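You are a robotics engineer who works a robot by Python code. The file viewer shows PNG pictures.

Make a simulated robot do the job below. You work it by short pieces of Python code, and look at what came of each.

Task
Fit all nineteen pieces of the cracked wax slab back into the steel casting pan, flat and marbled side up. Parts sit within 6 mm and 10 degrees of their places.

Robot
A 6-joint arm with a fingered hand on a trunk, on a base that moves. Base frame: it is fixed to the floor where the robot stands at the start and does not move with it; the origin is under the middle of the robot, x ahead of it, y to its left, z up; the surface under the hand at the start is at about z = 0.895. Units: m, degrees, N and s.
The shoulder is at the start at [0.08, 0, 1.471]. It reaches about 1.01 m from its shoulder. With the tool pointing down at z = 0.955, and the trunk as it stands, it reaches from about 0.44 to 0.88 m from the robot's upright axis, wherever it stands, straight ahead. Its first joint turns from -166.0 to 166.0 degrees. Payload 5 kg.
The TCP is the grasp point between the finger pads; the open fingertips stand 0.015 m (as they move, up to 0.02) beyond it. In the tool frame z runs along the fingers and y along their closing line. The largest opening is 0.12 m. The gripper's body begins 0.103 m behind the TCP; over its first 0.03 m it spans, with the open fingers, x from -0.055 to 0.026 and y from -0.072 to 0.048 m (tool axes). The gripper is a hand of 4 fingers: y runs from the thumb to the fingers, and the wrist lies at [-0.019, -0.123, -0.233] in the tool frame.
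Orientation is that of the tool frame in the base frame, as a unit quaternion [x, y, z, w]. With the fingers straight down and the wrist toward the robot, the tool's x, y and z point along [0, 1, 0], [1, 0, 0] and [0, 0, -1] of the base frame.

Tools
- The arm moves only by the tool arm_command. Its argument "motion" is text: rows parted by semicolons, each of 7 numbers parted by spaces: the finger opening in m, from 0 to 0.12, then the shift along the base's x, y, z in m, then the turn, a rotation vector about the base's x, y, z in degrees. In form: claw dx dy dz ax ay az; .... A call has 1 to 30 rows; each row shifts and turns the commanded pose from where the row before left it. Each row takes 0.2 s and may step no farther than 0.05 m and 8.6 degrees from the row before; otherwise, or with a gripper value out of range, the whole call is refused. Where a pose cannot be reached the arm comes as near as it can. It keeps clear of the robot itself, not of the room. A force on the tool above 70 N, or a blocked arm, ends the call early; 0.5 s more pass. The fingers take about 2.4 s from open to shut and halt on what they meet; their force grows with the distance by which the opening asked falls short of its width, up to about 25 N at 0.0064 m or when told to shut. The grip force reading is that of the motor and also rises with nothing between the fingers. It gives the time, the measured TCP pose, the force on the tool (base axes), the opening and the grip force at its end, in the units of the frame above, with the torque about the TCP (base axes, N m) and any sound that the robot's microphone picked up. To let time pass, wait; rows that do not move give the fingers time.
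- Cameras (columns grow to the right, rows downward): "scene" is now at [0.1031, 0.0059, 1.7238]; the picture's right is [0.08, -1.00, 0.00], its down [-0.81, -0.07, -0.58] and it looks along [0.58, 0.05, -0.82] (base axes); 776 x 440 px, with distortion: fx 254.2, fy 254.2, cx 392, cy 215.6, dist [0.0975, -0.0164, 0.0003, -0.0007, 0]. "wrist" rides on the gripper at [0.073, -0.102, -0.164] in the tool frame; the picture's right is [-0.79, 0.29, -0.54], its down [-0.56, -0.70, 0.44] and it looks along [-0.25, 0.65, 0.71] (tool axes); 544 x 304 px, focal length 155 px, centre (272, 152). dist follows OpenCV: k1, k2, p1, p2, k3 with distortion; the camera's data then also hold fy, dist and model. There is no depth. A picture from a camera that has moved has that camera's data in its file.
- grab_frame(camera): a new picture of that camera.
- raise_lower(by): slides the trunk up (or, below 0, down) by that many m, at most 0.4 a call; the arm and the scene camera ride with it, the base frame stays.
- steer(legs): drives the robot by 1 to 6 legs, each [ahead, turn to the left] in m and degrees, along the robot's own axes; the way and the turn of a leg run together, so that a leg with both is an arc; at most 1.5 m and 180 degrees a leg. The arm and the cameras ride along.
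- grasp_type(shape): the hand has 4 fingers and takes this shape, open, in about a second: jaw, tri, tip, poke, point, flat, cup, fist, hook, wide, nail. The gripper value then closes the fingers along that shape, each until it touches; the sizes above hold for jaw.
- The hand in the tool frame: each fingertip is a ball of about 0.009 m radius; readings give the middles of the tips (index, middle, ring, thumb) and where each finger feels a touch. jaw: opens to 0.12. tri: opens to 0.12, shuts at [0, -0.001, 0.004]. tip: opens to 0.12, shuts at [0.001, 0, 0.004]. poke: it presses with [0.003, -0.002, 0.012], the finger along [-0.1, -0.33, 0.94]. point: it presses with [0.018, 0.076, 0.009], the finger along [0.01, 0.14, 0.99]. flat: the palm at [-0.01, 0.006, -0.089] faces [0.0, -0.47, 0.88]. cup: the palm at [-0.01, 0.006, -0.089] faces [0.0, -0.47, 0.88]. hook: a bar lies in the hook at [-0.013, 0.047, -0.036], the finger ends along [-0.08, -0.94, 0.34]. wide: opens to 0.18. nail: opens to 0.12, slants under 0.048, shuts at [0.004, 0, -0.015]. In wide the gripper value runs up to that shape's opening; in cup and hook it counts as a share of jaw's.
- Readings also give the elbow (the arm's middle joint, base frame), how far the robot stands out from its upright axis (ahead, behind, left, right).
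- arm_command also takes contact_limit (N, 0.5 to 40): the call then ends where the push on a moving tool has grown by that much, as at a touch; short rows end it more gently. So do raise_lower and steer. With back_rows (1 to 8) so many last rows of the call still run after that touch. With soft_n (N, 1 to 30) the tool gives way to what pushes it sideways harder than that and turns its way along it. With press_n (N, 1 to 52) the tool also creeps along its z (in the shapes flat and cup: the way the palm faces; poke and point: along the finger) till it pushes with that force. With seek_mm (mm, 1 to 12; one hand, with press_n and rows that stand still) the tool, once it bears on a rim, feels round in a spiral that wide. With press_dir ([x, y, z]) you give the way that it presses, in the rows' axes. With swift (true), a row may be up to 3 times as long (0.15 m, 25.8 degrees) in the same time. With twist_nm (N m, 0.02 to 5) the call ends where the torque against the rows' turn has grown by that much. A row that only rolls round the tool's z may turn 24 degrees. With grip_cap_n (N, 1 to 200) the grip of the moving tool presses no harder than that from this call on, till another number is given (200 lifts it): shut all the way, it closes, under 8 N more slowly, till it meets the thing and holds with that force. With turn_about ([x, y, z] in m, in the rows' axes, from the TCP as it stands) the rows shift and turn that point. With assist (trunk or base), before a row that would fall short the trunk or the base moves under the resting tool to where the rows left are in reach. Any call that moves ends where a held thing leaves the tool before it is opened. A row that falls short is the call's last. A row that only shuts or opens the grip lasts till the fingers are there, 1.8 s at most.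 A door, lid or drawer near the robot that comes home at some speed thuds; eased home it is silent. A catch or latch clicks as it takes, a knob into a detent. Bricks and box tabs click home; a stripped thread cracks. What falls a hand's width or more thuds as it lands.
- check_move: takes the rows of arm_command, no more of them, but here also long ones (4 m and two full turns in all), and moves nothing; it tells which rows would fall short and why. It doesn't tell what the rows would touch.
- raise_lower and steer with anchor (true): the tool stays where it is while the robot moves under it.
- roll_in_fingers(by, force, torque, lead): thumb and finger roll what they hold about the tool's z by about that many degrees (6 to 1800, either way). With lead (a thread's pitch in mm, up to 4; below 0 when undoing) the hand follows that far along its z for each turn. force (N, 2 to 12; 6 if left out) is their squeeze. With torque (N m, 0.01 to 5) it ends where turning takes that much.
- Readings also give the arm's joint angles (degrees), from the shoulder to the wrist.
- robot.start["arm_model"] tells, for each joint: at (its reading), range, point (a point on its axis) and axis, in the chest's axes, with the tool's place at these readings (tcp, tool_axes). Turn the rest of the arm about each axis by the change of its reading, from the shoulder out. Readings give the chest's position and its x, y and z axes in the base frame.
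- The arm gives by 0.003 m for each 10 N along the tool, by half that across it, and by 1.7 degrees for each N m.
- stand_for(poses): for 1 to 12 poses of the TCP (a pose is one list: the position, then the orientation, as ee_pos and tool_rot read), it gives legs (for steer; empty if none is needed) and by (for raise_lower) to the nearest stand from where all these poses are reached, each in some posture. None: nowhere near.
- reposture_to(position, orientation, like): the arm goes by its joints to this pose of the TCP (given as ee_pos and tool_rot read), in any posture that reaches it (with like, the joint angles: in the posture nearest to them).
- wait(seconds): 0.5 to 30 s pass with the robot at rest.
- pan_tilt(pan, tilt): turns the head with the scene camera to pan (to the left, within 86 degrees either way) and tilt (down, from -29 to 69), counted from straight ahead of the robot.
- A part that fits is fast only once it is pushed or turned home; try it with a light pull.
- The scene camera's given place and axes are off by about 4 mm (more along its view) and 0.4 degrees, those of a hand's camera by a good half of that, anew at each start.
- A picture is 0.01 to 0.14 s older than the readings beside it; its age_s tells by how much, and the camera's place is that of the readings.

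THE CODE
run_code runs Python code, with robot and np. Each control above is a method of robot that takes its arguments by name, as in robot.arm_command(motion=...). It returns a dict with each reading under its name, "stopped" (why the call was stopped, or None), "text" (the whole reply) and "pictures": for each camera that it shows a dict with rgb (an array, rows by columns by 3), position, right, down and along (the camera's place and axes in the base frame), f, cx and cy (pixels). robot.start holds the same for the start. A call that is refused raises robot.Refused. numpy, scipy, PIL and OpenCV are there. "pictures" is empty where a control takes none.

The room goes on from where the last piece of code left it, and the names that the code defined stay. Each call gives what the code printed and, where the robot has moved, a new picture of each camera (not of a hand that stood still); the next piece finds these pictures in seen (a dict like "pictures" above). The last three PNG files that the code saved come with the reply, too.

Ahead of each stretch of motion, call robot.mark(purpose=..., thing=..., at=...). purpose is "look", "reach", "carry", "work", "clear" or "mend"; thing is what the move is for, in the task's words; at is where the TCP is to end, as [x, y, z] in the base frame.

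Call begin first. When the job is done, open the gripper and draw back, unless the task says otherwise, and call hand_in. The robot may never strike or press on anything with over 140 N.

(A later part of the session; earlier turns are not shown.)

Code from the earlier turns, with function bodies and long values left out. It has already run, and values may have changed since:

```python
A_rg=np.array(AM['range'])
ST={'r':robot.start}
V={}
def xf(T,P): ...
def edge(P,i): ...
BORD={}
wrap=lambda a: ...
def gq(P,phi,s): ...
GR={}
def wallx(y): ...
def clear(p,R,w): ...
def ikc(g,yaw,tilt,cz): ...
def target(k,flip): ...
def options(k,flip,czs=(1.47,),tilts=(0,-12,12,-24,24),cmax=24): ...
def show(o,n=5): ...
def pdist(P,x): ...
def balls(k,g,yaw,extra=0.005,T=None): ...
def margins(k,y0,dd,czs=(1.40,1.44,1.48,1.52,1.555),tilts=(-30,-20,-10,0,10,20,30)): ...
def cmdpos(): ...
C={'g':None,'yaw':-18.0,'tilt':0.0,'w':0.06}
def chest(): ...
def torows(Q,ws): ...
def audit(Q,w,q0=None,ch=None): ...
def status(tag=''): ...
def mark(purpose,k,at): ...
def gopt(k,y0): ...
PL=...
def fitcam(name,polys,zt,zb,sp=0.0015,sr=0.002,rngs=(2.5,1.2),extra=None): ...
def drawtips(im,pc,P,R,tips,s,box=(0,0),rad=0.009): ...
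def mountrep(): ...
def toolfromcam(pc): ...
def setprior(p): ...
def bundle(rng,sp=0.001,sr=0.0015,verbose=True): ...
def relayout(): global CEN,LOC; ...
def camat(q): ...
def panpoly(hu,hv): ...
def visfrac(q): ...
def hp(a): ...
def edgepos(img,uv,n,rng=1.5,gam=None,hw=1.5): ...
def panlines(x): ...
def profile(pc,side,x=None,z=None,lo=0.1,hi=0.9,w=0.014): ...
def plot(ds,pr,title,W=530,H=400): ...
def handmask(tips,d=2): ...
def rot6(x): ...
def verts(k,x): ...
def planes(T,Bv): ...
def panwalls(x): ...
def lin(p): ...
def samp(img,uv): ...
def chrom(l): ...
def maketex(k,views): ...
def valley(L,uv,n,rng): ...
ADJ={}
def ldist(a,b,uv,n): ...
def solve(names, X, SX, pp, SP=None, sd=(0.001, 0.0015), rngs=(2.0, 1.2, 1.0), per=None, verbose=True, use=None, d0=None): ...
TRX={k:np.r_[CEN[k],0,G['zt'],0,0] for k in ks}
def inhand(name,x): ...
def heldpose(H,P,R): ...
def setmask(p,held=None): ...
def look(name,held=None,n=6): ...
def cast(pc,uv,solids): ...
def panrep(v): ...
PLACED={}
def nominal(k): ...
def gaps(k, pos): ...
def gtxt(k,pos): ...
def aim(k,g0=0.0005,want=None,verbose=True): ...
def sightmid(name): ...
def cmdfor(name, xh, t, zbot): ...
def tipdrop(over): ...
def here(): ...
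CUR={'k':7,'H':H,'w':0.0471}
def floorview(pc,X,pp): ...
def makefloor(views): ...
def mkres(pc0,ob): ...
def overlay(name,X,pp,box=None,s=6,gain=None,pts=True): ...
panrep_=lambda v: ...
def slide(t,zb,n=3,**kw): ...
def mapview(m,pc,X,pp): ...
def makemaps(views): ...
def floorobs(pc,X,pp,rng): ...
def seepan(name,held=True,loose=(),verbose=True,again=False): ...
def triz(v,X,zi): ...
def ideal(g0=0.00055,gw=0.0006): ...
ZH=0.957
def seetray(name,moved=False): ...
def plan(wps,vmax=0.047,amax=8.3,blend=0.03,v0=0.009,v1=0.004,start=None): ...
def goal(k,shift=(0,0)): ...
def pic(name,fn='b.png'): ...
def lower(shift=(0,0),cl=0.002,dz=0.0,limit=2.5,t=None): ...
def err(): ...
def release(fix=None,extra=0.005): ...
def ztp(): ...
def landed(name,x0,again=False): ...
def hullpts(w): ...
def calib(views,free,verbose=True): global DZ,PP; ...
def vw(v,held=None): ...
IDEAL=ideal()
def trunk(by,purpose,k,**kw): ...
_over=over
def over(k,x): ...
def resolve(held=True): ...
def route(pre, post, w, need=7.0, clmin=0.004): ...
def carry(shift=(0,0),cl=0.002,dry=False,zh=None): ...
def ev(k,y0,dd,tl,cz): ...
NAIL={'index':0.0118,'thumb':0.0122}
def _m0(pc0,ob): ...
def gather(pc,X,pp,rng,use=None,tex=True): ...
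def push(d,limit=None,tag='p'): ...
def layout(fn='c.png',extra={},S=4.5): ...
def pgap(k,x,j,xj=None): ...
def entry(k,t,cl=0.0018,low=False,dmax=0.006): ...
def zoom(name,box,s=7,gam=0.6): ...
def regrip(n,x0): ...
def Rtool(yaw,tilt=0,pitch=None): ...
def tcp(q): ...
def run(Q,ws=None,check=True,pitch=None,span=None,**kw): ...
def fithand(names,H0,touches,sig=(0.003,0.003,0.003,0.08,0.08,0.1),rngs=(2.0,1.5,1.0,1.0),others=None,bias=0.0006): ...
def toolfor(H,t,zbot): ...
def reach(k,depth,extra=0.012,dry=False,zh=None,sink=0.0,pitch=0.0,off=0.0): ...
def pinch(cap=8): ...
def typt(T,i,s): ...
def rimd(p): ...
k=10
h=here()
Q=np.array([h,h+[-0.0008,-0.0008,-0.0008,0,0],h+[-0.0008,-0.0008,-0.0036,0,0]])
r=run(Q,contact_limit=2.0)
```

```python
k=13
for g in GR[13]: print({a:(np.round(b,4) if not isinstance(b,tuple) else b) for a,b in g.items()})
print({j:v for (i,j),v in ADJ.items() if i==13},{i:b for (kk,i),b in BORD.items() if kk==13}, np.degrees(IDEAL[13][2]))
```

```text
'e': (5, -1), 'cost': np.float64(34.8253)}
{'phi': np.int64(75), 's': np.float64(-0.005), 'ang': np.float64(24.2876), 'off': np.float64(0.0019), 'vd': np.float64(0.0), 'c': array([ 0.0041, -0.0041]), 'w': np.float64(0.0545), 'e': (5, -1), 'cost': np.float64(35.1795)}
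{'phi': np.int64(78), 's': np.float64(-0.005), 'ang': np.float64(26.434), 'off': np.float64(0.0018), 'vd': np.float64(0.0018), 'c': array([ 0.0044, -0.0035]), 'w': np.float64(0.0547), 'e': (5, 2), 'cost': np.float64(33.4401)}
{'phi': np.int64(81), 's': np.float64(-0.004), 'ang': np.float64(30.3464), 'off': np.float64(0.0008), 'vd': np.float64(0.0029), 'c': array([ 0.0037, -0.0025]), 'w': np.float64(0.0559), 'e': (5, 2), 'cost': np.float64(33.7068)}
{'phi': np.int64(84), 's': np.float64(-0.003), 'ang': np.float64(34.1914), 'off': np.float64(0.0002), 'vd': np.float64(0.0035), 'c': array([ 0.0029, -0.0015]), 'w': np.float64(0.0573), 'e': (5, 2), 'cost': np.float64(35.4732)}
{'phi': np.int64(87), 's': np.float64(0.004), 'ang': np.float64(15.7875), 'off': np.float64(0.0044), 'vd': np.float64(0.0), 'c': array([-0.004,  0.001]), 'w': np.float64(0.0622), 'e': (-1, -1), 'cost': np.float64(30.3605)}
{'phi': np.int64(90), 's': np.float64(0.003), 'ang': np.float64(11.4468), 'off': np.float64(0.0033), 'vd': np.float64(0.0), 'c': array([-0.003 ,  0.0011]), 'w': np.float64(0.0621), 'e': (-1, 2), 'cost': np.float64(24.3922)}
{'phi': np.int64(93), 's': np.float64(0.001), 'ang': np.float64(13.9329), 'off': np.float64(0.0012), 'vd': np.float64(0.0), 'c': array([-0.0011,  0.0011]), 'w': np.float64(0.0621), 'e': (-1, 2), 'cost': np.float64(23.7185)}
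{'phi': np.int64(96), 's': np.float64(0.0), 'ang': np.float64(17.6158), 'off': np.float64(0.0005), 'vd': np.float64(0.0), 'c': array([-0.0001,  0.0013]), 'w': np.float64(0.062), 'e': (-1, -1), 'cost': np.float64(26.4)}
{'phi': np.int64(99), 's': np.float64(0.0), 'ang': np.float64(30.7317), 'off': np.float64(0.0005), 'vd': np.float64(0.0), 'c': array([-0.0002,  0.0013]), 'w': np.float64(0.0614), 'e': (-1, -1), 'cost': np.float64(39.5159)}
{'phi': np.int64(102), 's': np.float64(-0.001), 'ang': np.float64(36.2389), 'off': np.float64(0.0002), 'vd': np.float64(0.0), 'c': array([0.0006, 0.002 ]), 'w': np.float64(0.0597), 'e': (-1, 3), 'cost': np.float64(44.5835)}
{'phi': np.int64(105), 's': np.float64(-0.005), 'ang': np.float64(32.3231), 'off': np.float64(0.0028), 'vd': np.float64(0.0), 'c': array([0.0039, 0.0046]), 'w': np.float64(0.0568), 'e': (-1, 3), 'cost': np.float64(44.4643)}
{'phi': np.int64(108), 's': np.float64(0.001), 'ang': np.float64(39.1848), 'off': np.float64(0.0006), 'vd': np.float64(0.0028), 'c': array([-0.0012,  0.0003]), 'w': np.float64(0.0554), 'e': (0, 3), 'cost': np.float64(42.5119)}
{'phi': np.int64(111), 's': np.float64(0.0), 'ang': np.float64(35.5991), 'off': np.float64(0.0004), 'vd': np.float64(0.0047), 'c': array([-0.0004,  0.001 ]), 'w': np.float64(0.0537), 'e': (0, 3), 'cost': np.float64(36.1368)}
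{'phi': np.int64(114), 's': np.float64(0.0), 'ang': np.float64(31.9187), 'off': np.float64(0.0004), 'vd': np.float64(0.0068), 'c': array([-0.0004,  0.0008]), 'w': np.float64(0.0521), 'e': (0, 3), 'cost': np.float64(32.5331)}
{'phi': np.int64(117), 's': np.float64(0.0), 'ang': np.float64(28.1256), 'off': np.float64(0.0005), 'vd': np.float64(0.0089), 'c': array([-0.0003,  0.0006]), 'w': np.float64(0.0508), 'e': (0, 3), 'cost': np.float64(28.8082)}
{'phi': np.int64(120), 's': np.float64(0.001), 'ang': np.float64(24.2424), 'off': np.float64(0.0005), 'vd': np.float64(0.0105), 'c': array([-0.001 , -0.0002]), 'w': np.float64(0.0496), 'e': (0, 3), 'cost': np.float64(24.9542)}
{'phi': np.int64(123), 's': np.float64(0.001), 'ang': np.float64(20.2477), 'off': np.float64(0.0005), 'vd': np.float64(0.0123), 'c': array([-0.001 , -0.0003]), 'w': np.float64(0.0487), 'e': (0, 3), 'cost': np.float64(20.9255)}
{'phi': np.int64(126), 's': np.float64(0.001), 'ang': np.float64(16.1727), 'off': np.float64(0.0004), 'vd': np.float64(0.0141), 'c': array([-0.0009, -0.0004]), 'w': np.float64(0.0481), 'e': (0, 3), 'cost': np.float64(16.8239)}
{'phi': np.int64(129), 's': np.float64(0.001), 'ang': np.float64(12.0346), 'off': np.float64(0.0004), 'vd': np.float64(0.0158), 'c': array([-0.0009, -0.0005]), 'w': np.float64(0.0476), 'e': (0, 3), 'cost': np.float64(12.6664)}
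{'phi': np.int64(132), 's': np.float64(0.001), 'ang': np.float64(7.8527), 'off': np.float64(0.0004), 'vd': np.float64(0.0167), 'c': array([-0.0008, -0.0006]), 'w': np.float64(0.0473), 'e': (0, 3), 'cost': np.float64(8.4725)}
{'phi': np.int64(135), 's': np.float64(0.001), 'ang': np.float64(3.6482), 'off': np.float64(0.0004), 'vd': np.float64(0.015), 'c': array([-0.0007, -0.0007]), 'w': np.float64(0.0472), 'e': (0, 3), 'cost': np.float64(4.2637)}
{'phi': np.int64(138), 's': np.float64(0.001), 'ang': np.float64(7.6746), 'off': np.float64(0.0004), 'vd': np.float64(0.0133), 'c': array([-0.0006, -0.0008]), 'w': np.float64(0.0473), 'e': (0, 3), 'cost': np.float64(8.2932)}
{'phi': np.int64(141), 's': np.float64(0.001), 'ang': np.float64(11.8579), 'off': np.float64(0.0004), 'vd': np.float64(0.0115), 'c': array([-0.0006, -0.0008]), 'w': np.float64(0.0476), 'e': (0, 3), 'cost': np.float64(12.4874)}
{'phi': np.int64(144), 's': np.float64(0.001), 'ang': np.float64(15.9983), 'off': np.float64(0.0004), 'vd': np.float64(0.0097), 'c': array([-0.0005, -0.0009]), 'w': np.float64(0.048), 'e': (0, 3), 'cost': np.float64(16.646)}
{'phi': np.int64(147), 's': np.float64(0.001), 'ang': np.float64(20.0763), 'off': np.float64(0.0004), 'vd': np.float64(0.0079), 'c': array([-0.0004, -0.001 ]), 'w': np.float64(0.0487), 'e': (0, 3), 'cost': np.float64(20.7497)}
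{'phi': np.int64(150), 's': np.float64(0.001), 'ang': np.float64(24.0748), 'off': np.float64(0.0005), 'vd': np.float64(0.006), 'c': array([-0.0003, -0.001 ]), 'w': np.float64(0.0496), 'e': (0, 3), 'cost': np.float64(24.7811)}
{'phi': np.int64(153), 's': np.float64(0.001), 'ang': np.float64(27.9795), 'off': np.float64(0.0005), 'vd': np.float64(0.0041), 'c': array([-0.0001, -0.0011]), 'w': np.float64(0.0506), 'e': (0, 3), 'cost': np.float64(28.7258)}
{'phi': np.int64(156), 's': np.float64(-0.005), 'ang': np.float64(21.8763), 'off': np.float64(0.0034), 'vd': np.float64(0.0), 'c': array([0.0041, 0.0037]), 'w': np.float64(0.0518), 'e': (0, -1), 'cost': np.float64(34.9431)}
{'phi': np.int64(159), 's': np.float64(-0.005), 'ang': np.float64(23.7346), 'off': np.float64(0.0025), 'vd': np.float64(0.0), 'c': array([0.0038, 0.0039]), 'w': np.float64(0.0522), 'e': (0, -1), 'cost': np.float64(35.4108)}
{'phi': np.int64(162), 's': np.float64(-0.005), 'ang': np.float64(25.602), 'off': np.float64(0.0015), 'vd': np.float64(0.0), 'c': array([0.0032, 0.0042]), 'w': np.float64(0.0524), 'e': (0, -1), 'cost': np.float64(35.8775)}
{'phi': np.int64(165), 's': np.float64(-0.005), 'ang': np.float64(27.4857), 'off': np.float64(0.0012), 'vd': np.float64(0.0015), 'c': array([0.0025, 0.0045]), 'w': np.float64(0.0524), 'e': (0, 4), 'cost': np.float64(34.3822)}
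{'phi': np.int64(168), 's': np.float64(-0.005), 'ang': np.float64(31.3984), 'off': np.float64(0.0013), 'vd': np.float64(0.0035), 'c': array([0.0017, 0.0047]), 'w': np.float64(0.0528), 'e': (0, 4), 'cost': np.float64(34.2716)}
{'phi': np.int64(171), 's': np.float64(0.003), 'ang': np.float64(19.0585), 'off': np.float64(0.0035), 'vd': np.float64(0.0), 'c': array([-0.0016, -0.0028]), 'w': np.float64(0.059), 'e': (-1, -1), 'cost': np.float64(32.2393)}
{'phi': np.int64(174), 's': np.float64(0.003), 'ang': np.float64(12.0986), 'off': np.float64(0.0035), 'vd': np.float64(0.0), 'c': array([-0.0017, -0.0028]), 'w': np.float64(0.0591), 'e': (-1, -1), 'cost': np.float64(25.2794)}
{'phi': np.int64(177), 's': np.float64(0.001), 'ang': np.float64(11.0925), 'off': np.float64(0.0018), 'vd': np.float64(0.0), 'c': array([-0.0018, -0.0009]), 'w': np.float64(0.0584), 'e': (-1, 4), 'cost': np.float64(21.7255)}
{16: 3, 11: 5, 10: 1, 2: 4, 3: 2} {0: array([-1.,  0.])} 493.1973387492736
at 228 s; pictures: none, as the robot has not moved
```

```python
g=gopt(13,-45); a=xf(TRX[13][:3],g['c']); b=xf(IDEAL[13],g['c']); old=C['pitch']
for p in (0,-2.5,-5):
  C['pitch']=p
  for y0,dd in ((-45,133),(135,-227)):
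    for tl in (-30,-25,-20,-15,-10,0,10,20):
        pk=[(cz,round(ikc(np.r_[a,0.916],y0,tl,cz)[0]),round(ikc(np.r_[a,0.953],y0,tl,cz)[0])) for cz in (1.46,1.504,1.53,1.555)]
        pl=[(cz,round(ikc(np.r_[b,0.933],y0+dd,tl,cz)[0])) for cz in (1.34,1.38,1.41,1.44,1.47,1.504)]
        if max(x[1] for x in pk)>0 and max(x[1] for x in pl)>0: print(p,y0,tl,pk,pl,round(clear(*tcp(np.r_[b,0.933,y0+dd,tl]),0.055)*1e3))
C['pitch']=old
```

```text
0 -45 -30 [(1.46, 0, -99), (1.504, 5, 1), (1.53, 8, 4), (1.555, 11, 6)] [(1.34, 6), (1.38, 10), (1.41, 14), (1.44, 6), (1.47, -9), (1.504, -99)] 84
0 -45 -25 [(1.46, 2, -99), (1.504, 7, 3), (1.53, 10, 6), (1.555, 13, 9)] [(1.34, 5), (1.38, 10), (1.41, 7), (1.44, -3), (1.47, -99), (1.504, -99)] 66
0 -45 -20 [(1.46, 4, -99), (1.504, 9, 5), (1.53, 13, 8), (1.555, 16, 11)] [(1.34, 5), (1.38, 6), (1.41, -3), (1.44, -99), (1.47, -99), (1.504, -99)] 47
0 -45 -15 [(1.46, 7, 2), (1.504, 12, 8), (1.53, 16, 11), (1.555, 19, 14)] [(1.34, 5), (1.38, -8), (1.41, -99), (1.44, -99), (1.47, -99), (1.504, -99)] 29
0 135 -30 [(1.46, -99, -99), (1.504, 1, -99), (1.53, 4, -99), (1.555, 7, 2)] [(1.34, 9), (1.38, -2), (1.41, -99), (1.44, -99), (1.47, -99), (1.504, -99)] 6
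0 135 -25 [(1.46, -99, -99), (1.504, -99, -99), (1.53, 2, -99), (1.555, 5, 1)] [(1.34, 11), (1.38, 14), (1.41, 7), (1.44, -3), (1.47, -99), (1.504, -99)] 17
0 135 -20 [(1.46, -99, -99), (1.504, -99, -99), (1.53, 1, -99), (1.555, 4, -99)] [(1.34, 11), (1.38, 16), (1.41, 19), (1.44, 13), (1.47, 5), (1.504, -99)] 28
0 135 -15 [(1.46, -99, -99), (1.504, -99, -99), (1.53, -99, -99), (1.555, 2, -99)] [(1.34, 12), (1.38, 16), (1.41, 20), (1.44, 23), (1.47, 17), (1.504, 8)] 40
0 135 -10 [(1.46, -99, -99), (1.504, -99, -99), (1.53, -99, -99), (1.555, 1, -99)] [(1.34, 13), (1.38, 17), (1.41, 21), (1.44, 24), (1.47, 26), (1.504, 19)] 53
-2.5 -45 -30 [(1.46, 1, -99), (1.504, 6, 2), (1.53, 9, 5), (1.555, 12, 7)] [(1.34, 6), (1.38, 10), (1.41, 7), (1.44, -6), (1.47, -99), (1.504, -99)] 79
-2.5 -45 -25 [(1.46, 3, -99), (1.504, 8, 4), (1.53, 11, 7), (1.555, 14, 10)] [(1.34, 5), (1.38, 7), (1.41, -2), (1.44, -99), (1.47, -99), (1.504, -99)] 61
-2.5 -45 -20 [(1.46, 5, 1), (1.504, 10, 6), (1.53, 14, 9), (1.555, 17, 12)] [(1.34, 6), (1.38, -4), (1.41, -99), (1.44, -99), (1.47, -99), (1.504, -99)] 42
-2.5 135 -30 [(1.46, -99, -99), (1.504, -99, -99), (1.53, 2, -99), (1.555, 5, 1)] [(1.34, 12), (1.38, 3), (1.41, -14), (1.44, -99), (1.47, -99), (1.504, -99)] 8
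-2.5 135 -25 [(1.46, -99, -99), (1.504, -99, -99), (1.53, 1, -99), (1.555, 4, -99)] [(1.34, 12), (1.38, 16), (1.41, 10), (1.44, 1), (1.47, -99), (1.504, -99)] 18
-2.5 135 -20 [(1.46, -99, -99), (1.504, -99, -99), (1.53, -99, -99), (1.555, 3, -99)] [(1.34, 12), (1.38, 16), (1.41, 20), (1.44, 15), (1.47, 7), (1.504, -16)] 29
-2.5 135 -15 [(1.46, -99, -99), (1.504, -99, -99), (1.53, -99, -99), (1.555, 1, -99)] [(1.34, 13), (1.38, 17), (1.41, 20), (1.44, 24), (1.47, 18), (1.504, 9)] 40
-5 -45 -30 [(1.46, 2, -99), (1.504, 7, 3), (1.53, 10, 6), (1.555, 12, 8)] [(1.34, 6), (1.38, 6), (1.41, -4), (1.44, -99), (1.47, -99), (1.504, -99)] 73
-5 -45 -25 [(1.46, 4, 1), (1.504, 9, 5), (1.53, 12, 8), (1.555, 15, 11)] [(1.34, 6), (1.38, -3), (1.41, -99), (1.44, -99), (1.47, -99), (1.504, -99)] 56
-5 135 -30 [(1.46, -99, -99), (1.504, -99, -99), (1.53, 1, -99), (1.555, 4, -99)] [(1.34, 13), (1.38, 7), (1.41, -4), (1.44, -99), (1.47, -99), (1.504, -99)] 10
-5 135 -25 [(1.46, -99, -99), (1.504, -99, -99), (1.53, -99, -99), (1.555, 3, -99)] [(1.34, 13), (1.38, 17), (1.41, 12), (1.44, 4), (1.47, -99), (1.504, -99)] 20
-5 135 -20 [(1.46, -99, -99), (1.504, -99, -99), (1.53, -99, -99), (1.555, 1, -99)] [(1.34, 13), (1.38, 17), (1.41, 21), (1.44, 17), (1.47, 9), (1.504, -8)] 30
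at 228 s; pictures: none, as the robot has not moved
```

```python
old=C['pitch']
for tl,p in ((-25,0),(-27,0),(-27,-1),(-29,0)):
    C['pitch']=p; print('==',tl,p,[round(ikc(np.r_[a,z],-45,tl,1.504)[0],1) for z in (0.917,0.935,0.948)],[(cz,round(ikc(np.r_[b,0.933],88,tl,cz)[0]),round(ikc(np.r_[b+[-0.004,-0.003],0.943],88,tl,cz)[0])) for cz in (1.38,1.395,1.41,1.425)])
    h=here(); Q=route([np.r_[h[:2],ZH,h[3:]]],[np.r_[a,0.946,-45,tl],np.r_[a,0.917,-45,tl]],0.059); q=audit(Q,0.059)['q']
    Q2=plan([np.r_[a,0.946,-45,tl],np.r_[b,0.943+0.105,88,tl]],start=np.r_[a,0.917,-45,tl],blend=0.025); au=audit(Q2,0.047,q0=q); print({x:np.round(v,1) for x,v in au.items()})
C['pitch']=old; print(A_rg)
```

```text
== -25 0 [np.float64(6.8), np.float64(4.7), np.float64(3.2)] [(1.38, 10, 8), (1.395, 11, 10), (1.41, 7, 10), (1.425, 3, 6)]
  route (0, 0) {'n': 16.0, 'mg': 4.7, 'at': 14.0, 'cl': 40.3, 'clat': 0.0, 'dq': 11.0}
{'n': np.int64(21), 'mg': np.float64(5.2), 'at': np.int64(1), 'cl': np.float64(66.0), 'clat': np.int64(21), 'dq': np.float64(14.9), 'q': array([  48.2,   52.8,    0. ,   40.6,   42.9, -104.1, -137.8])}
== -27 0 [np.float64(5.9), np.float64(3.8), np.float64(2.4)] [(1.38, 10, 8), (1.395, 12, 10), (1.41, 10, 12), (1.425, 6, 9)]
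  route (0, 0) {'n': 16.0, 'mg': 3.9, 'at': 14.0, 'cl': 40.3, 'clat': 0.0, 'dq': 11.0}
{'n': np.int64(21), 'mg': np.float64(4.3), 'at': np.int64(1), 'cl': np.float64(73.3), 'clat': np.int64(21), 'dq': np.float64(15.1), 'q': array([  48.6,   51.4,    0. ,   43. ,   44.2, -104.1, -138.3])}
== -27 -1 [np.float64(6.3), np.float64(4.3), np.float64(2.9)] [(1.38, 10, 8), (1.395, 11, 10), (1.41, 7, 10), (1.425, 3, 6)]
  route (0, 0) {'n': 16.0, 'mg': 4.3, 'at': 14.0, 'cl': 40.7, 'clat': 0.0, 'dq': 10.9}
{'n': np.int64(21), 'mg': np.float64(4.7), 'at': np.int64(1), 'cl': np.float64(71.1), 'clat': np.int64(21), 'dq': np.float64(15.4), 'q': array([  48.8,   52.4,    0. ,   40.6,   44.7, -103.9, -139.3])}
== -29 0 [np.float64(5.0), np.float64(3.0), np.float64(1.6)] [(1.38, 10, 9), (1.395, 12, 10), (1.41, 13, 12), (1.425, 9, 12)]
  route (0, 0) {'n': 16.0, 'mg': 3.0, 'at': 14.0, 'cl': 40.3, 'clat': 0.0, 'dq': 11.1}
{'n': np.int64(21), 'mg': np.float64(3.5), 'at': np.int64(1), 'cl': np.float64(80.5), 'clat': np.int64(21), 'dq': np.float64(15.3), 'q': array([  49.1,   50. ,    0. ,   45.2,   45.6, -103.9, -139. ])}
[[-164.  164.]
 [ -66.  124.]
 [   0.    0.]
 [   2.  147.]
 [-164.  164.]
 [-115.  115.]
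 [-172.  172.]]
at 228 s; pictures: none, as the robot has not moved
```

```python
PL[13]=(-45,-27); OFFT=np.array([0.0,0.0008,0])
r=reach(13,0.0011,pitch=-1.0,zh=0.947); X=pinch()
```

```text
route (0, 0) {'n': 16.0, 'mg': 4.2, 'at': 14.0, 'cl': 40.7, 'clat': 0.0, 'dq': 11.0}
reach 13 g 4 47 open 0.0563 mg 4.2 cl 40.3 max turn 4.45
 t 232.1 pos [0.5991, 0.0727, 0.9209] err [-0.5  0.8  0.4] [ 0.1 -0.  -0. ] F [-0.1, -0.2, 0.5] w 0.0561 gf 0.1 cz 1.5041 tips [-0.0005, 0.0372, 0.0049] [-0.001, -0.0377, 0.0031] {}
  o13 n [234, 0, 3, 0, 0] rms [0.91, 0, 0.62, 0, 0] d [ 0.2  1.2  0.2  0.8 -0.6 -0.6]
  sight-cmd [-0.1  1.7  0.2] sight-read [ 0.4  0.9 -0.2]
  correct [ 0.1 -2.5 -0.2]
 t 233.4 pos [0.5993, 0.0708, 0.9223] err [-0.3  1.4  2. ] [ 0.2 -0.1 -0. ] F [0.5, 0.3, 0.0] w 0.0436 gf 7.8 cz 1.5041 tips [-0.0003, 0.0289, 0.0043] [0.0003, -0.0332, 0.0036] {'touch': [[0.0006, 0.023, 0.0051], None, None, [0.0, -0.0245, 0.0028]]}
  g13 n [248, 0, 3, 0, 0] rms [0.88, 0, 0.63, 0, 0] d [ 0.2  0.7 -0.5 -0.2  0.1 -0.3]
  sight-cmd [0.  1.4 0.5] sight-read [ 0.3 -0.1 -1.5]
  piece moved [ 0.6  -0.29  0.45] +- [0.26 0.17 0.49]
  in hand [0.9 0.4 2.7] depth index, thumb [0.5, 1.1]
at 233 s; pictures: scene, wrist, a.png
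```

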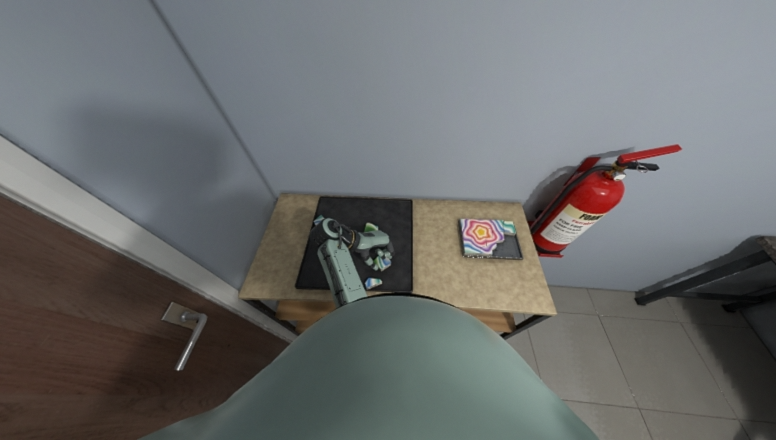

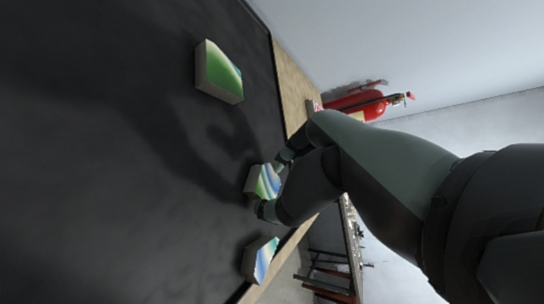

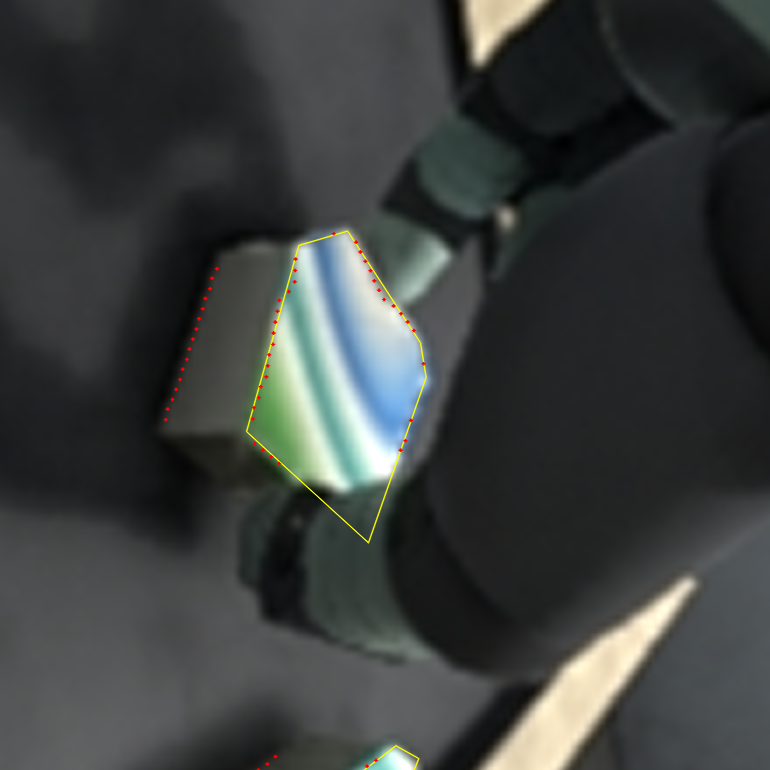

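```python
NAIL['index']=0.0128; k=13; sink=0.105
t=goal(13,(0.0005,0.0006)); e=entry(13,t,0.002); CUR.update(t=t,e=e); print(over(13,t))
c=cmdfor(CUR['view'],CUR['x'],e,ztp()+0.007); c[:3]+=np.array([0.0018,0,0.0008])-(V[CUR['view']]['C'][:3]-sightmid(CUR['view'])); c[3]=C['yaw']+wrap(c[3]-C['yaw']); print(c.round(4),ST['r']['stands out'])
h=here(); Q=route([np.r_[h[:2],0.948,h[3:]]],[c+[0,0,sink,0,0]],CUR['w'],need=4.0); au=audit(Q,CUR['w']); print(Q.round(3),au)
print([ikc(c[:3]+[0,0,dz],c[3],c[4],1.504-sink)[0] for dz in (0,-0.011)])
if au['mg']>2:
    mark('carry',13,tcp(c)[0]); r=run(Q); status(); print(r['elbow']); r=trunk(-sink,'carry',13); print(r['elbow']); X=seepan('c13'); pic('c13'); CUR['H']=inhand(CUR['view'],CUR['x'])
```

```text
entry [-5.1 -1.9] {3: (6.5, 6.5), 16: (2.0, 2.2), 10: (2.0, 3.1), 'right': (1.7, 1.6)} {}
(np.float64(0.9172507132521872), {'index': {16}, 'thumb': {'rim'}})
[  0.7339  -0.3966   0.9456  87.7486 -27.    ] [0.57, 0.296, 0.338, 0.338]
  route (0, 0) {'n': 21.0, 'mg': 4.9, 'at': 1.0, 'cl': 73.5, 'clat': 21.0, 'dq': 15.4}
[[ 5.9800e-01  6.8000e-02  9.1700e-01 -4.5000e+01 -2.7000e+01]
 [ 5.9800e-01  6.8000e-02  9.3100e-01 -4.4986e+01 -2.7000e+01]
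 [ 6.0100e-01  5.8000e-02  9.4900e-01 -4.2172e+01 -2.7000e+01]
 [ 6.0700e-01  3.7000e-02  9.5500e-01 -3.6089e+01 -2.7000e+01]
 [ 6.1500e-01  1.0000e-02  9.6100e-01 -2.8355e+01 -2.7000e+01]
 [ 6.2400e-01 -1.8000e-02  9.6700e-01 -2.0325e+01 -2.7000e+01]
 [ 6.3200e-01 -4.6000e-02  9.7300e-01 -1.2295e+01 -2.7000e+01]
 [ 6.4000e-01 -7.5000e-02  9.7900e-01 -4.2650e+00 -2.7000e+01]
 [ 6.4800e-01 -1.0300e-01  9.8600e-01  3.7650e+00 -2.7000e+01]
 [ 6.5600e-01 -1.3100e-01  9.9200e-01  1.1795e+01 -2.7000e+01]
 [ 6.6500e-01 -1.5900e-01  9.9800e-01  1.9825e+01 -2.7000e+01]
 [ 6.7300e-01 -1.8700e-01  1.0040e+00  2.7856e+01 -2.7000e+01]
 [ 6.8100e-01 -2.1500e-01  1.0110e+00  3.5886e+01 -2.7000e+01]
 [ 6.8900e-01 -2.4300e-01  1.0170e+00  4.3916e+01 -2.7000e+01]
 [ 6.9700e-01 -2.7100e-01  1.0230e+00  5.1946e+01 -2.7000e+01]
 [ 7.0600e-01 -2.9900e-01  1.0290e+00  5.9976e+01 -2.7000e+01]
 [ 7.1400e-01 -3.2700e-01  1.0350e+00  6.7802e+01 -2.7000e+01]
 [ 7.2000e-01 -3.5000e-01  1.0400e+00  7.4436e+01 -2.7000e+01]
 [ 7.2600e-01 -3.6900e-01  1.0440e+00  7.9748e+01 -2.7000e+01]
 [ 7.3000e-01 -3.8300e-01  1.0480e+00  8.3737e+01 -2.7000e+01]
 [ 7.3300e-01 -3.9200e-01  1.0500e+00  8.6404e+01 -2.7000e+01]
 [ 7.3400e-01 -3.9700e-01  1.0510e+00  8.7749e+01 -2.7000e+01]] {'n': 21, 'mg': np.float64(4.9), 'at': 1, 'cl': np.float64(73.5), 'clat': 21, 'dq': np.float64(15.4), 'q': array([  49.07616294,   52.18367788,    0.        ,   41.54480707,
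         44.78221895, -104.44170211, -138.79128025])}
[np.float64(10.58506717766626), np.float64(11.038811572116138)]
 t 238.1 pos [0.7314, -0.396, 1.0533] err [-0.7  0.6 -0.9] [ 0.1 -0.2 -0.4] F [0.6, 0.0, -1.2] w 0.0421 gf 7.5 cz 1.5041 tips [-0.0003, 0.0289, 0.0043] [0.0007, -0.0318, 0.0041] {'touch': [[0.0003, 0.023, 0.0037], None, None, [0.0, -0.0236, 0.0028]]}
[0.412, -0.262, 1.2836]
trunk -0.1037 None
 t 239.9 pos [0.7328, -0.3966, 0.9496] err [ 0.4 -0.1  0.7] [ 0.1 -0.2  0.1] F [0.4, 0.6, -0.1] w 0.0421 gf 8.2 cz 1.4004 tips [-0.0003, 0.0289, 0.0043] [0.0007, -0.0318, 0.0041] {'touch': [[-0.0002, 0.0229, 0.0043], None, None, [-0.0005, -0.0241, 0.0032]]}
[0.4142, -0.2627, 1.1831]
  c13 n [104, 34, 9, 171, 42] rms [1.65, 1.9, 0.34, 0.99, 1.3] d [-1.7  1.  -0.6  0.2  2.2 -0. ]
  slip [-0.82 -0.14  0.15 -0.16 -0.13  0.26] tilt [-0.1  0. ] under 0.9274
  gaps {3: (6.1, 6.1), 16: (1.1, 1.4), 10: (2.4, 3.7), 'right': (2.6, 2.6)}
  sight-cmd [-1.7  1.  -0.6] sight-read [-2.1  1.1 -1.3]
at 240 s; pictures: scene, wrist, b.png
```

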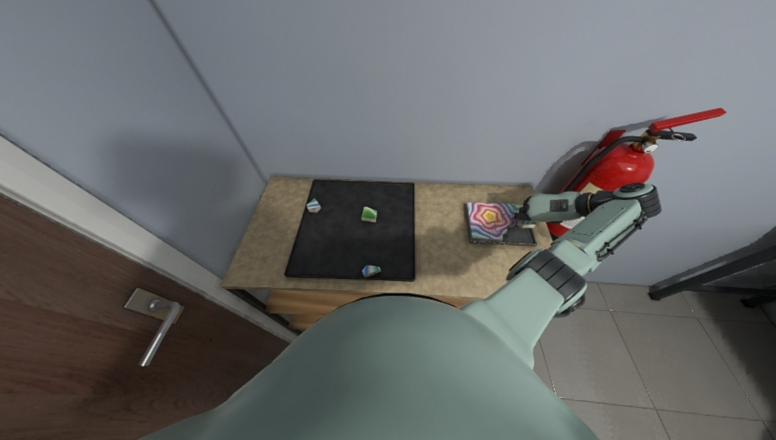

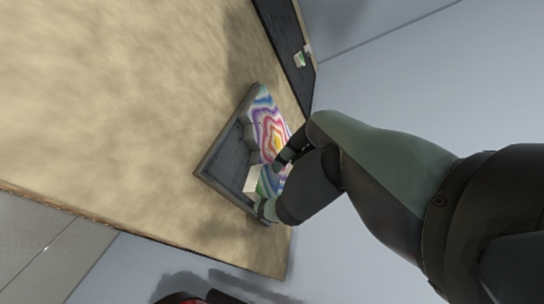

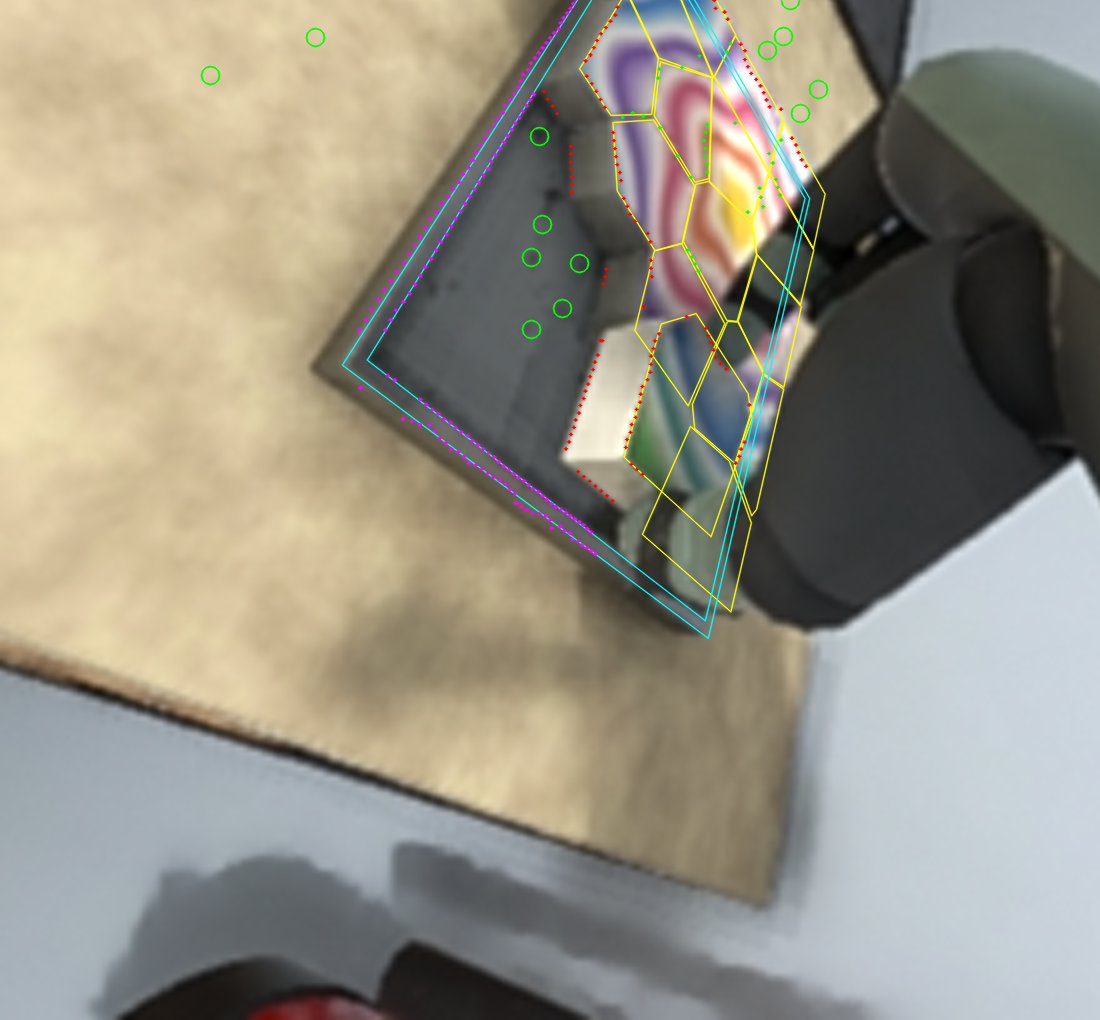

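```python
X=lower(shift=(0.0009,0.0008),cl=0.003,dz=0.0); resolve()
```

```text
entry [-6.6 -2.9] {3: (7.9, 7.9), 16: (3.0, 3.2), 10: (3.0, 4.1), 'right': (0.9, 0.8)} {}
  underside 0.9171 {'index': {16}, 'thumb': {'rim'}} gaps at goal {3: (1.0, 1.0), 16: (-0.6, -0.4), 10: (-3.2, -2.0), 'right': (3.6, 3.5)}
 t 241.9 pos [0.7384, -0.3956, 0.9397] err [ 0.1 -0.2  1.1] [ 0.1 -0.1  0.4] F [0.5, 0.2, 0.2] w 0.0421 gf 7.9 cz 1.4004 tips [-0.0003, 0.0289, 0.0043] [0.0007, -0.0318, 0.0041] {'touch': [[-0.0003, 0.0231, 0.0041], None, None, [0.0004, -0.0241, 0.0032]]}
  s13 n [111, 29, 9, 154, 36] rms [1.4, 1.91, 0.33, 1.08, 1.36] d [-2.1  0.6 -1.1 -1.1  3.  -1.2]
  moved {16: [0.2, 0.3, -0.0], 6: [0.1, 0.4, -0.1]}
  slip [-0.21  0.07  0.12 -0.01 -0.06  0.22] tilt [-0.2  0.3] under 0.9166
  gaps {3: (2.0, 2.0), 16: (0.6, 0.9), 10: (-2.7, -1.4), 'right': (2.8, 2.8)}
  sight-cmd [-2.2  0.2 -1.1] sight-read [-2.3  0.4 -2.2]
  to go x,y,turn,z [ 0.7  0.8 -0.3  0.5]
  pushed by contact {17: [-0.5, 0.1, 0.2], 10: [1.8, -0.2, 1.6]}
at 242 s; pictures: scene, wrist, b.png
```

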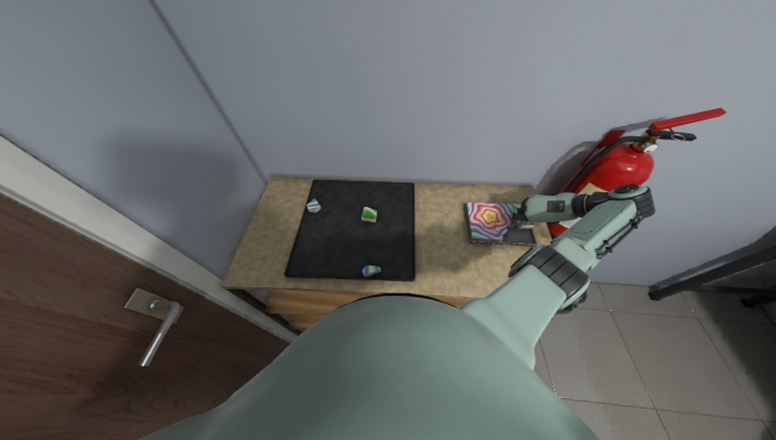

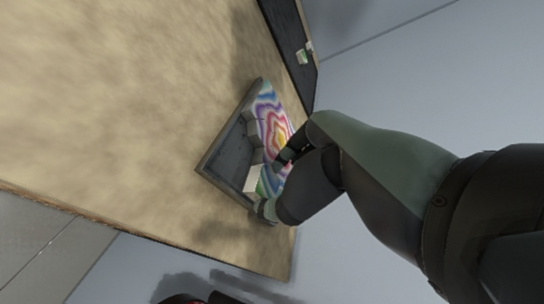

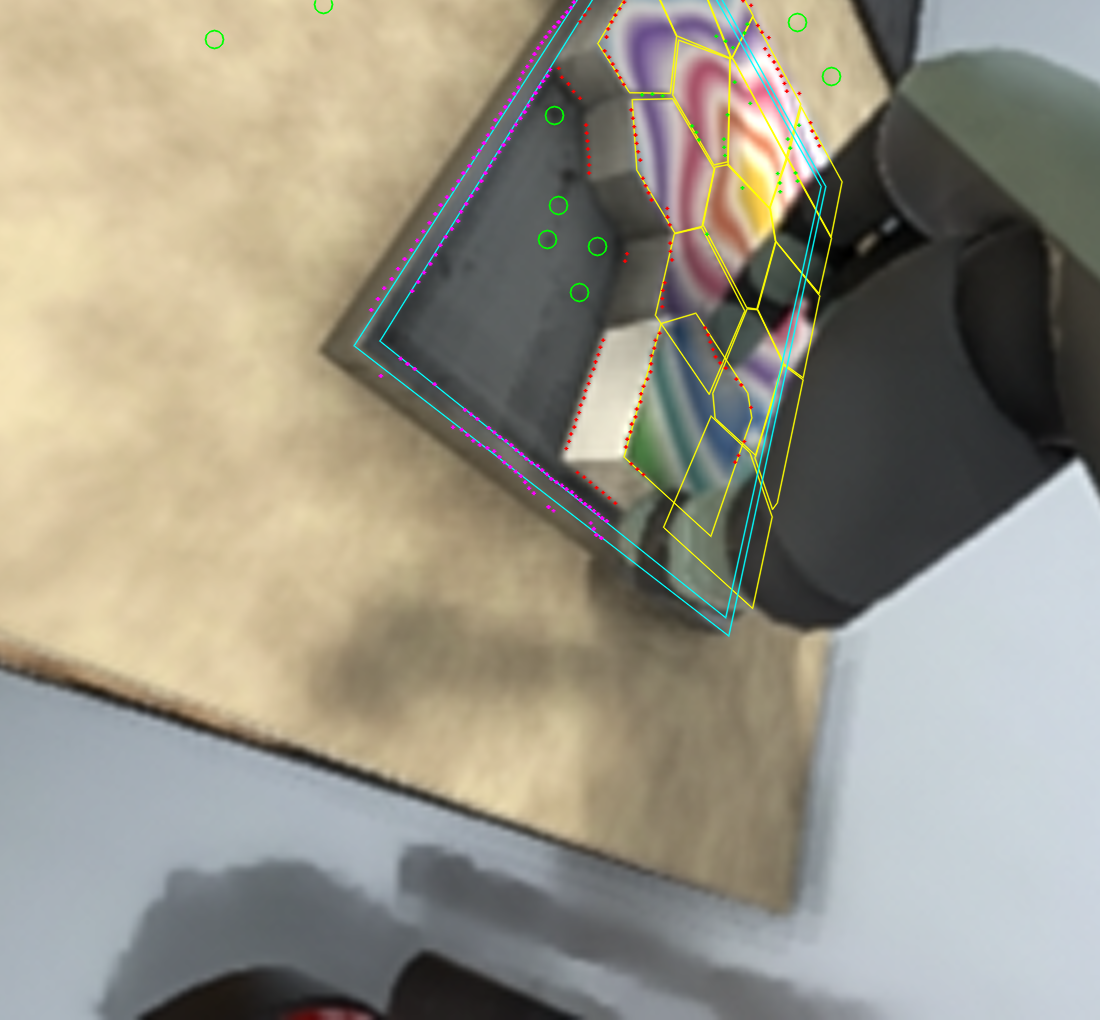

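```python
X=release(fix=(0.6,0.3,0,0))
```

```text
t 243.9 pos [0.7388, -0.3961, 0.9376] err [-0.1 -1.  -1. ] [ 0.1 -0.1  0.4] F [0.3, -0.4, -0.3] w 0.0521 gf 0.0 cz 1.4005 tips [-0.0002, 0.0352, 0.005] [0.0003, -0.0378, 0.0037] {'mean force': [-0.36, -0.04, -0.14]}
  r13 n [156, 47, 12, 141, 35] rms [1.32, 1.67, 0.38, 1.26, 1.39] d [-1.5  0.7 -0.5 -0.3  1.5 -0.3]
  moved {17: [-0.0, -0.2, 0.5], 3: [-0.1, 0.4, 0.1], 10: [0.5, 0.3, -0.4]}
  sight-cmd [-1.7  0.1 -1.2] sight-read [-1.6  1.1 -0.3]
  landed 13 shift [ 0.   0.7 -0.2] free fit dz,tilt [ 0.9 -0.3  1.3] +- [1.2 0.7 0.8] gaps {3: (1.1, 1.1), 16: (-0.2, -0.0), 10: (-0.4, -0.1), 'right': (3.8, 3.7)} off nominal [2. 3.] 0.1
at 244 s; pictures: scene, wrist, b.png
```

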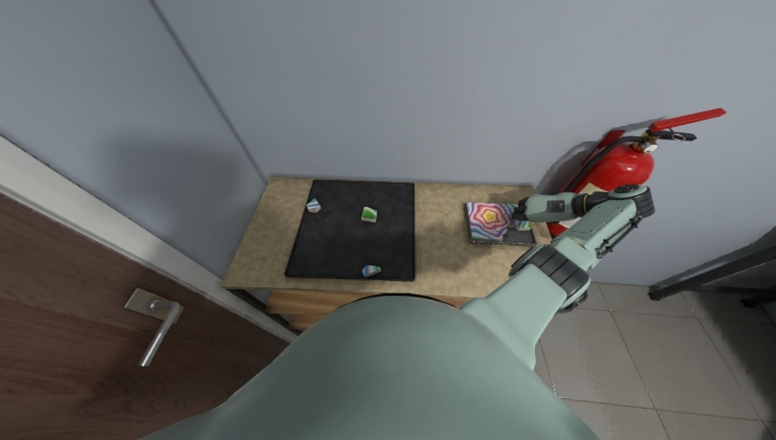

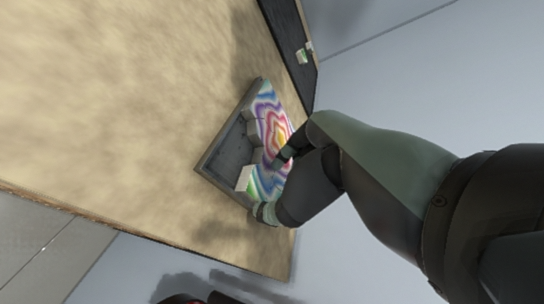

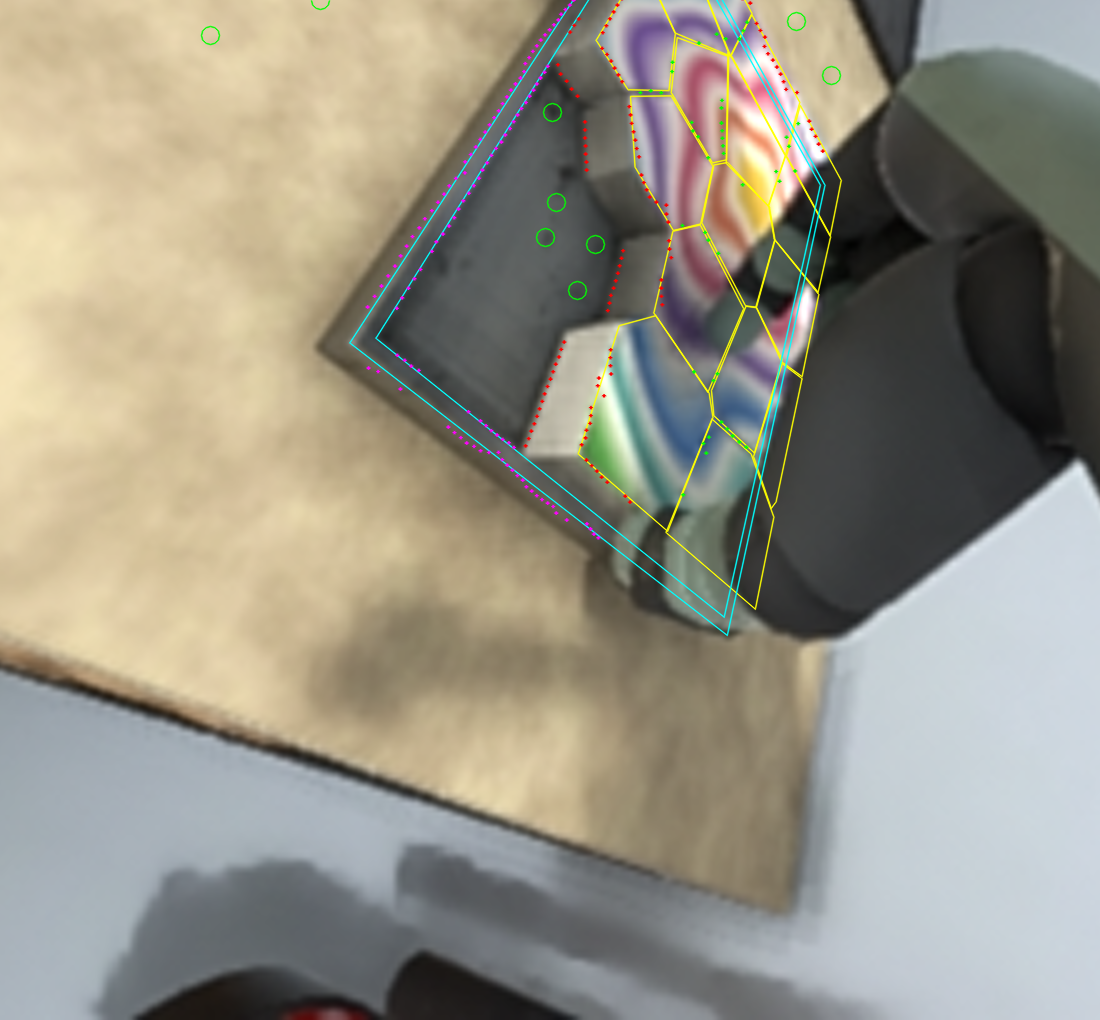

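```python
NAIL['index']=0.0118
r=trunk(0.045,'clear',13)
X=seepan('u13',held=False,loose=[13,10]); print(gtxt(13,PLACED),gtxt(10,PLACED))
old=C['pitch']; C['pitch']=-0.5; print(gopt(2,60),ev(2,60,-161,0,chest()[2])); C['pitch']=old
OFFT=np.array([0.0,0.0012,0]); Q=reach(2,0.0014,extra=0.009,pitch=-0.5,off=-0.0012,dry=True); print(Q.round(3))
```

```text
trunk 0.0433 None
 t 245.1 pos [0.7391, -0.3947, 0.9811] err [ 0.4  0.1 -2.7] [ 0.1 -0.2  0.4] F [-0.7, -0.6, 0.5] w 0.0525 gf 0.0 cz 1.4438 tips [-0.0002, 0.0352, 0.005] [0.0003, -0.0378, 0.0037] {}
  u13 n [186, 69, 16, 165, 45] rms [1.19, 1.41, 0.34, 1.23, 1.11] d [-2.   0.4 -0.9 -0.9  2.1 -1.9]
  moved {4: [-0.3, 0.2, -0.1], 1: [-0.1, 0.3, 0.2], 18: [-0.1, 0.5, -0.0], 16: [-0.0, 0.2, -0.4], 10: [0.3, 0.3, -0.5], 13: [-0.0, -0.3, 0.0]}
  sight-cmd [-1.8  0.1 -2.6] sight-read [-2.3 -0.   0.1]
{3: (1.4, 1.4), 16: (0.1, 0.6), 10: (-0.4, 0.3), 'right': (3.5, 3.5)} {18: (0.5, 0.8), 3: (1.3, 1.3), 13: (0.3, -0.4), 'right': (3.7, 3.2), 'back': (0.3, -0.0)}
{'phi': 60, 's': np.float64(0.0), 'ang': np.float64(3.9085019970802835), 'off': np.float64(0.0004826121913393197), 'vd': np.float64(0.011033050382178939), 'c': array([-0.00078138, -0.00135339]), 'w': np.float64(0.0389123720691195), 'e': (4, 2), 'cost': np.float64(4.632420284089263)} 39/34 19/16 cl 73 102
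  route (0, 0) {'n': 20.0, 'mg': 8.1, 'at': 4.0, 'cl': 69.5, 'clat': 0.0, 'dq': 9.2}
reach 2 g 4 39 open 0.0479 mg 8.0 cl 68.4 max turn 2.5
[[ 7.4000e-01 -3.9500e-01  9.8000e-01  8.7543e+01 -2.7000e+01 -1.0000e+00]
 [ 7.4100e-01 -3.8000e-01  9.8000e-01  8.6994e+01 -2.6462e+01 -1.0000e+00]
 [ 7.4100e-01 -3.5500e-01  9.7900e-01  8.6029e+01 -2.5516e+01 -1.0000e+00]
 [ 7.4200e-01 -3.1900e-01  9.7800e-01  8.4647e+01 -2.4162e+01 -9.6700e-01]
 [ 7.4200e-01 -2.7300e-01  9.7600e-01  8.2911e+01 -2.2460e+01 -9.3300e-01]
 [ 7.4300e-01 -2.2600e-01  9.7500e-01  8.1130e+01 -2.0714e+01 -9.0000e-01]
 [ 7.4400e-01 -1.7900e-01  9.7300e-01  7.9350e+01 -1.8969e+01 -8.6700e-01]
 [ 7.4400e-01 -1.3200e-01  9.7200e-01  7.7570e+01 -1.7224e+01 -8.3300e-01]
 [ 7.4500e-01 -8.5000e-02  9.7000e-01  7.5789e+01 -1.5478e+01 -8.0000e-01]
 [ 7.4600e-01 -3.8000e-02  9.6900e-01  7.4009e+01 -1.3733e+01 -7.6700e-01]
 [ 7.4600e-01  9.0000e-03  9.6700e-01  7.2229e+01 -1.1988e+01 -7.3300e-01]
 [ 7.4700e-01  5.6000e-02  9.6600e-01  7.0448e+01 -1.0242e+01 -7.0000e-01]
 [ 7.4800e-01  1.0200e-01  9.6400e-01  6.8668e+01 -8.4970e+00 -6.6700e-01]
 [ 7.4800e-01  1.4900e-01  9.6300e-01  6.6887e+01 -6.7520e+00 -6.3300e-01]
 [ 7.4900e-01  1.9600e-01  9.6100e-01  6.5107e+01 -5.0060e+00 -6.0000e-01]
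 [ 7.5000e-01  2.4300e-01  9.6000e-01  6.3349e+01 -3.2830e+00 -5.6700e-01]
 [ 7.5000e-01  2.8200e-01  9.5900e-01  6.1835e+01 -1.7990e+00 -5.3300e-01]
 [ 7.5100e-01  3.1400e-01  9.5700e-01  6.0628e+01 -6.1600e-01 -5.0000e-01]
 [ 7.5100e-01  3.3000e-01  9.4100e-01  6.0030e+01 -2.9000e-02 -5.0000e-01]
 [ 7.5100e-01  3.3100e-01  9.2500e-01  6.0000e+01  0.0000e+00 -5.0000e-01]
 [ 7.5100e-01  3.3100e-01  9.1700e-01  6.0000e+01  0.0000e+00 -5.0000e-01]]
at 245 s; pictures: scene, wrist
```

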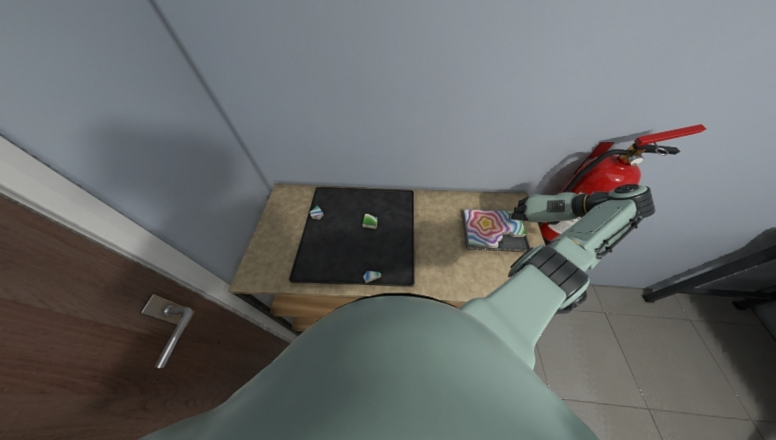

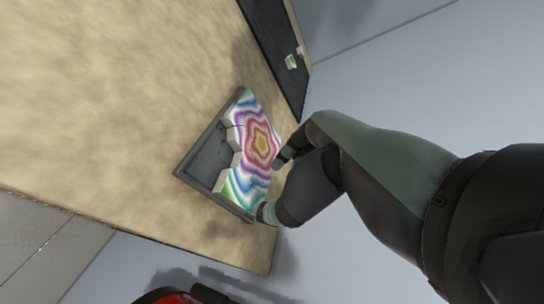

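```python
r=reach(2,0.0,extra=0.009,pitch=-0.5,off=-0.0012); CUR['depth']=0.0014; X=pinch()
```

```text
route (0, 0) {'n': 20.0, 'mg': 8.1, 'at': 4.0, 'cl': 69.5, 'clat': 0.0, 'dq': 9.2}
reach 2 g 4 39 open 0.0479 mg 8.0 cl 68.4 max turn 2.5
 t 249.5 pos [0.7518, 0.3303, 0.9199] err [ 0.8 -0.5 -2.1] [-0.1  0.2 -0. ] F [0.2, -1.4, 2.1] w 0.0474 gf 0.1 cz 1.4438 tips [-0.0004, 0.0323, 0.0051] [-0.0002, -0.0344, 0.0034] {'touch': [[0.0037, 0.0359, 0.0142], None, None, None]}
  o2 n [40, 0, 1, 0, 0] rms [1.48, 0, 0.82, 0, 0] d [ 0.  -1.9 -0.1 -0.5 -0.2 -0.6]
  sight-cmd [ 0.5 -2.3 -1.1] sight-read [-0.3 -1.8  1. ]
  correct [-0.5  1.1 -0.3]
Traceback (most recent call last):
  File "code138", line 2, in <module>
    r=reach(2,0.0,extra=0.009,pitch=-0.5,off=-0.0012); CUR['depth']=0.0014; X=pinch()
                                                                              ~~~~~^^
  File "code107", line 17, in pinch
    assert np.abs(d).max()<0.005 and not any(ST['r'].get('touch') or [])
           ^^^^^^^^^^^^^^^^^^^^^^^^^^^^^^^^^^^^^^^^^^^^^^^^^^^^^^^^^^^^^
AssertionError
at 249 s; pictures: scene, wrist
```

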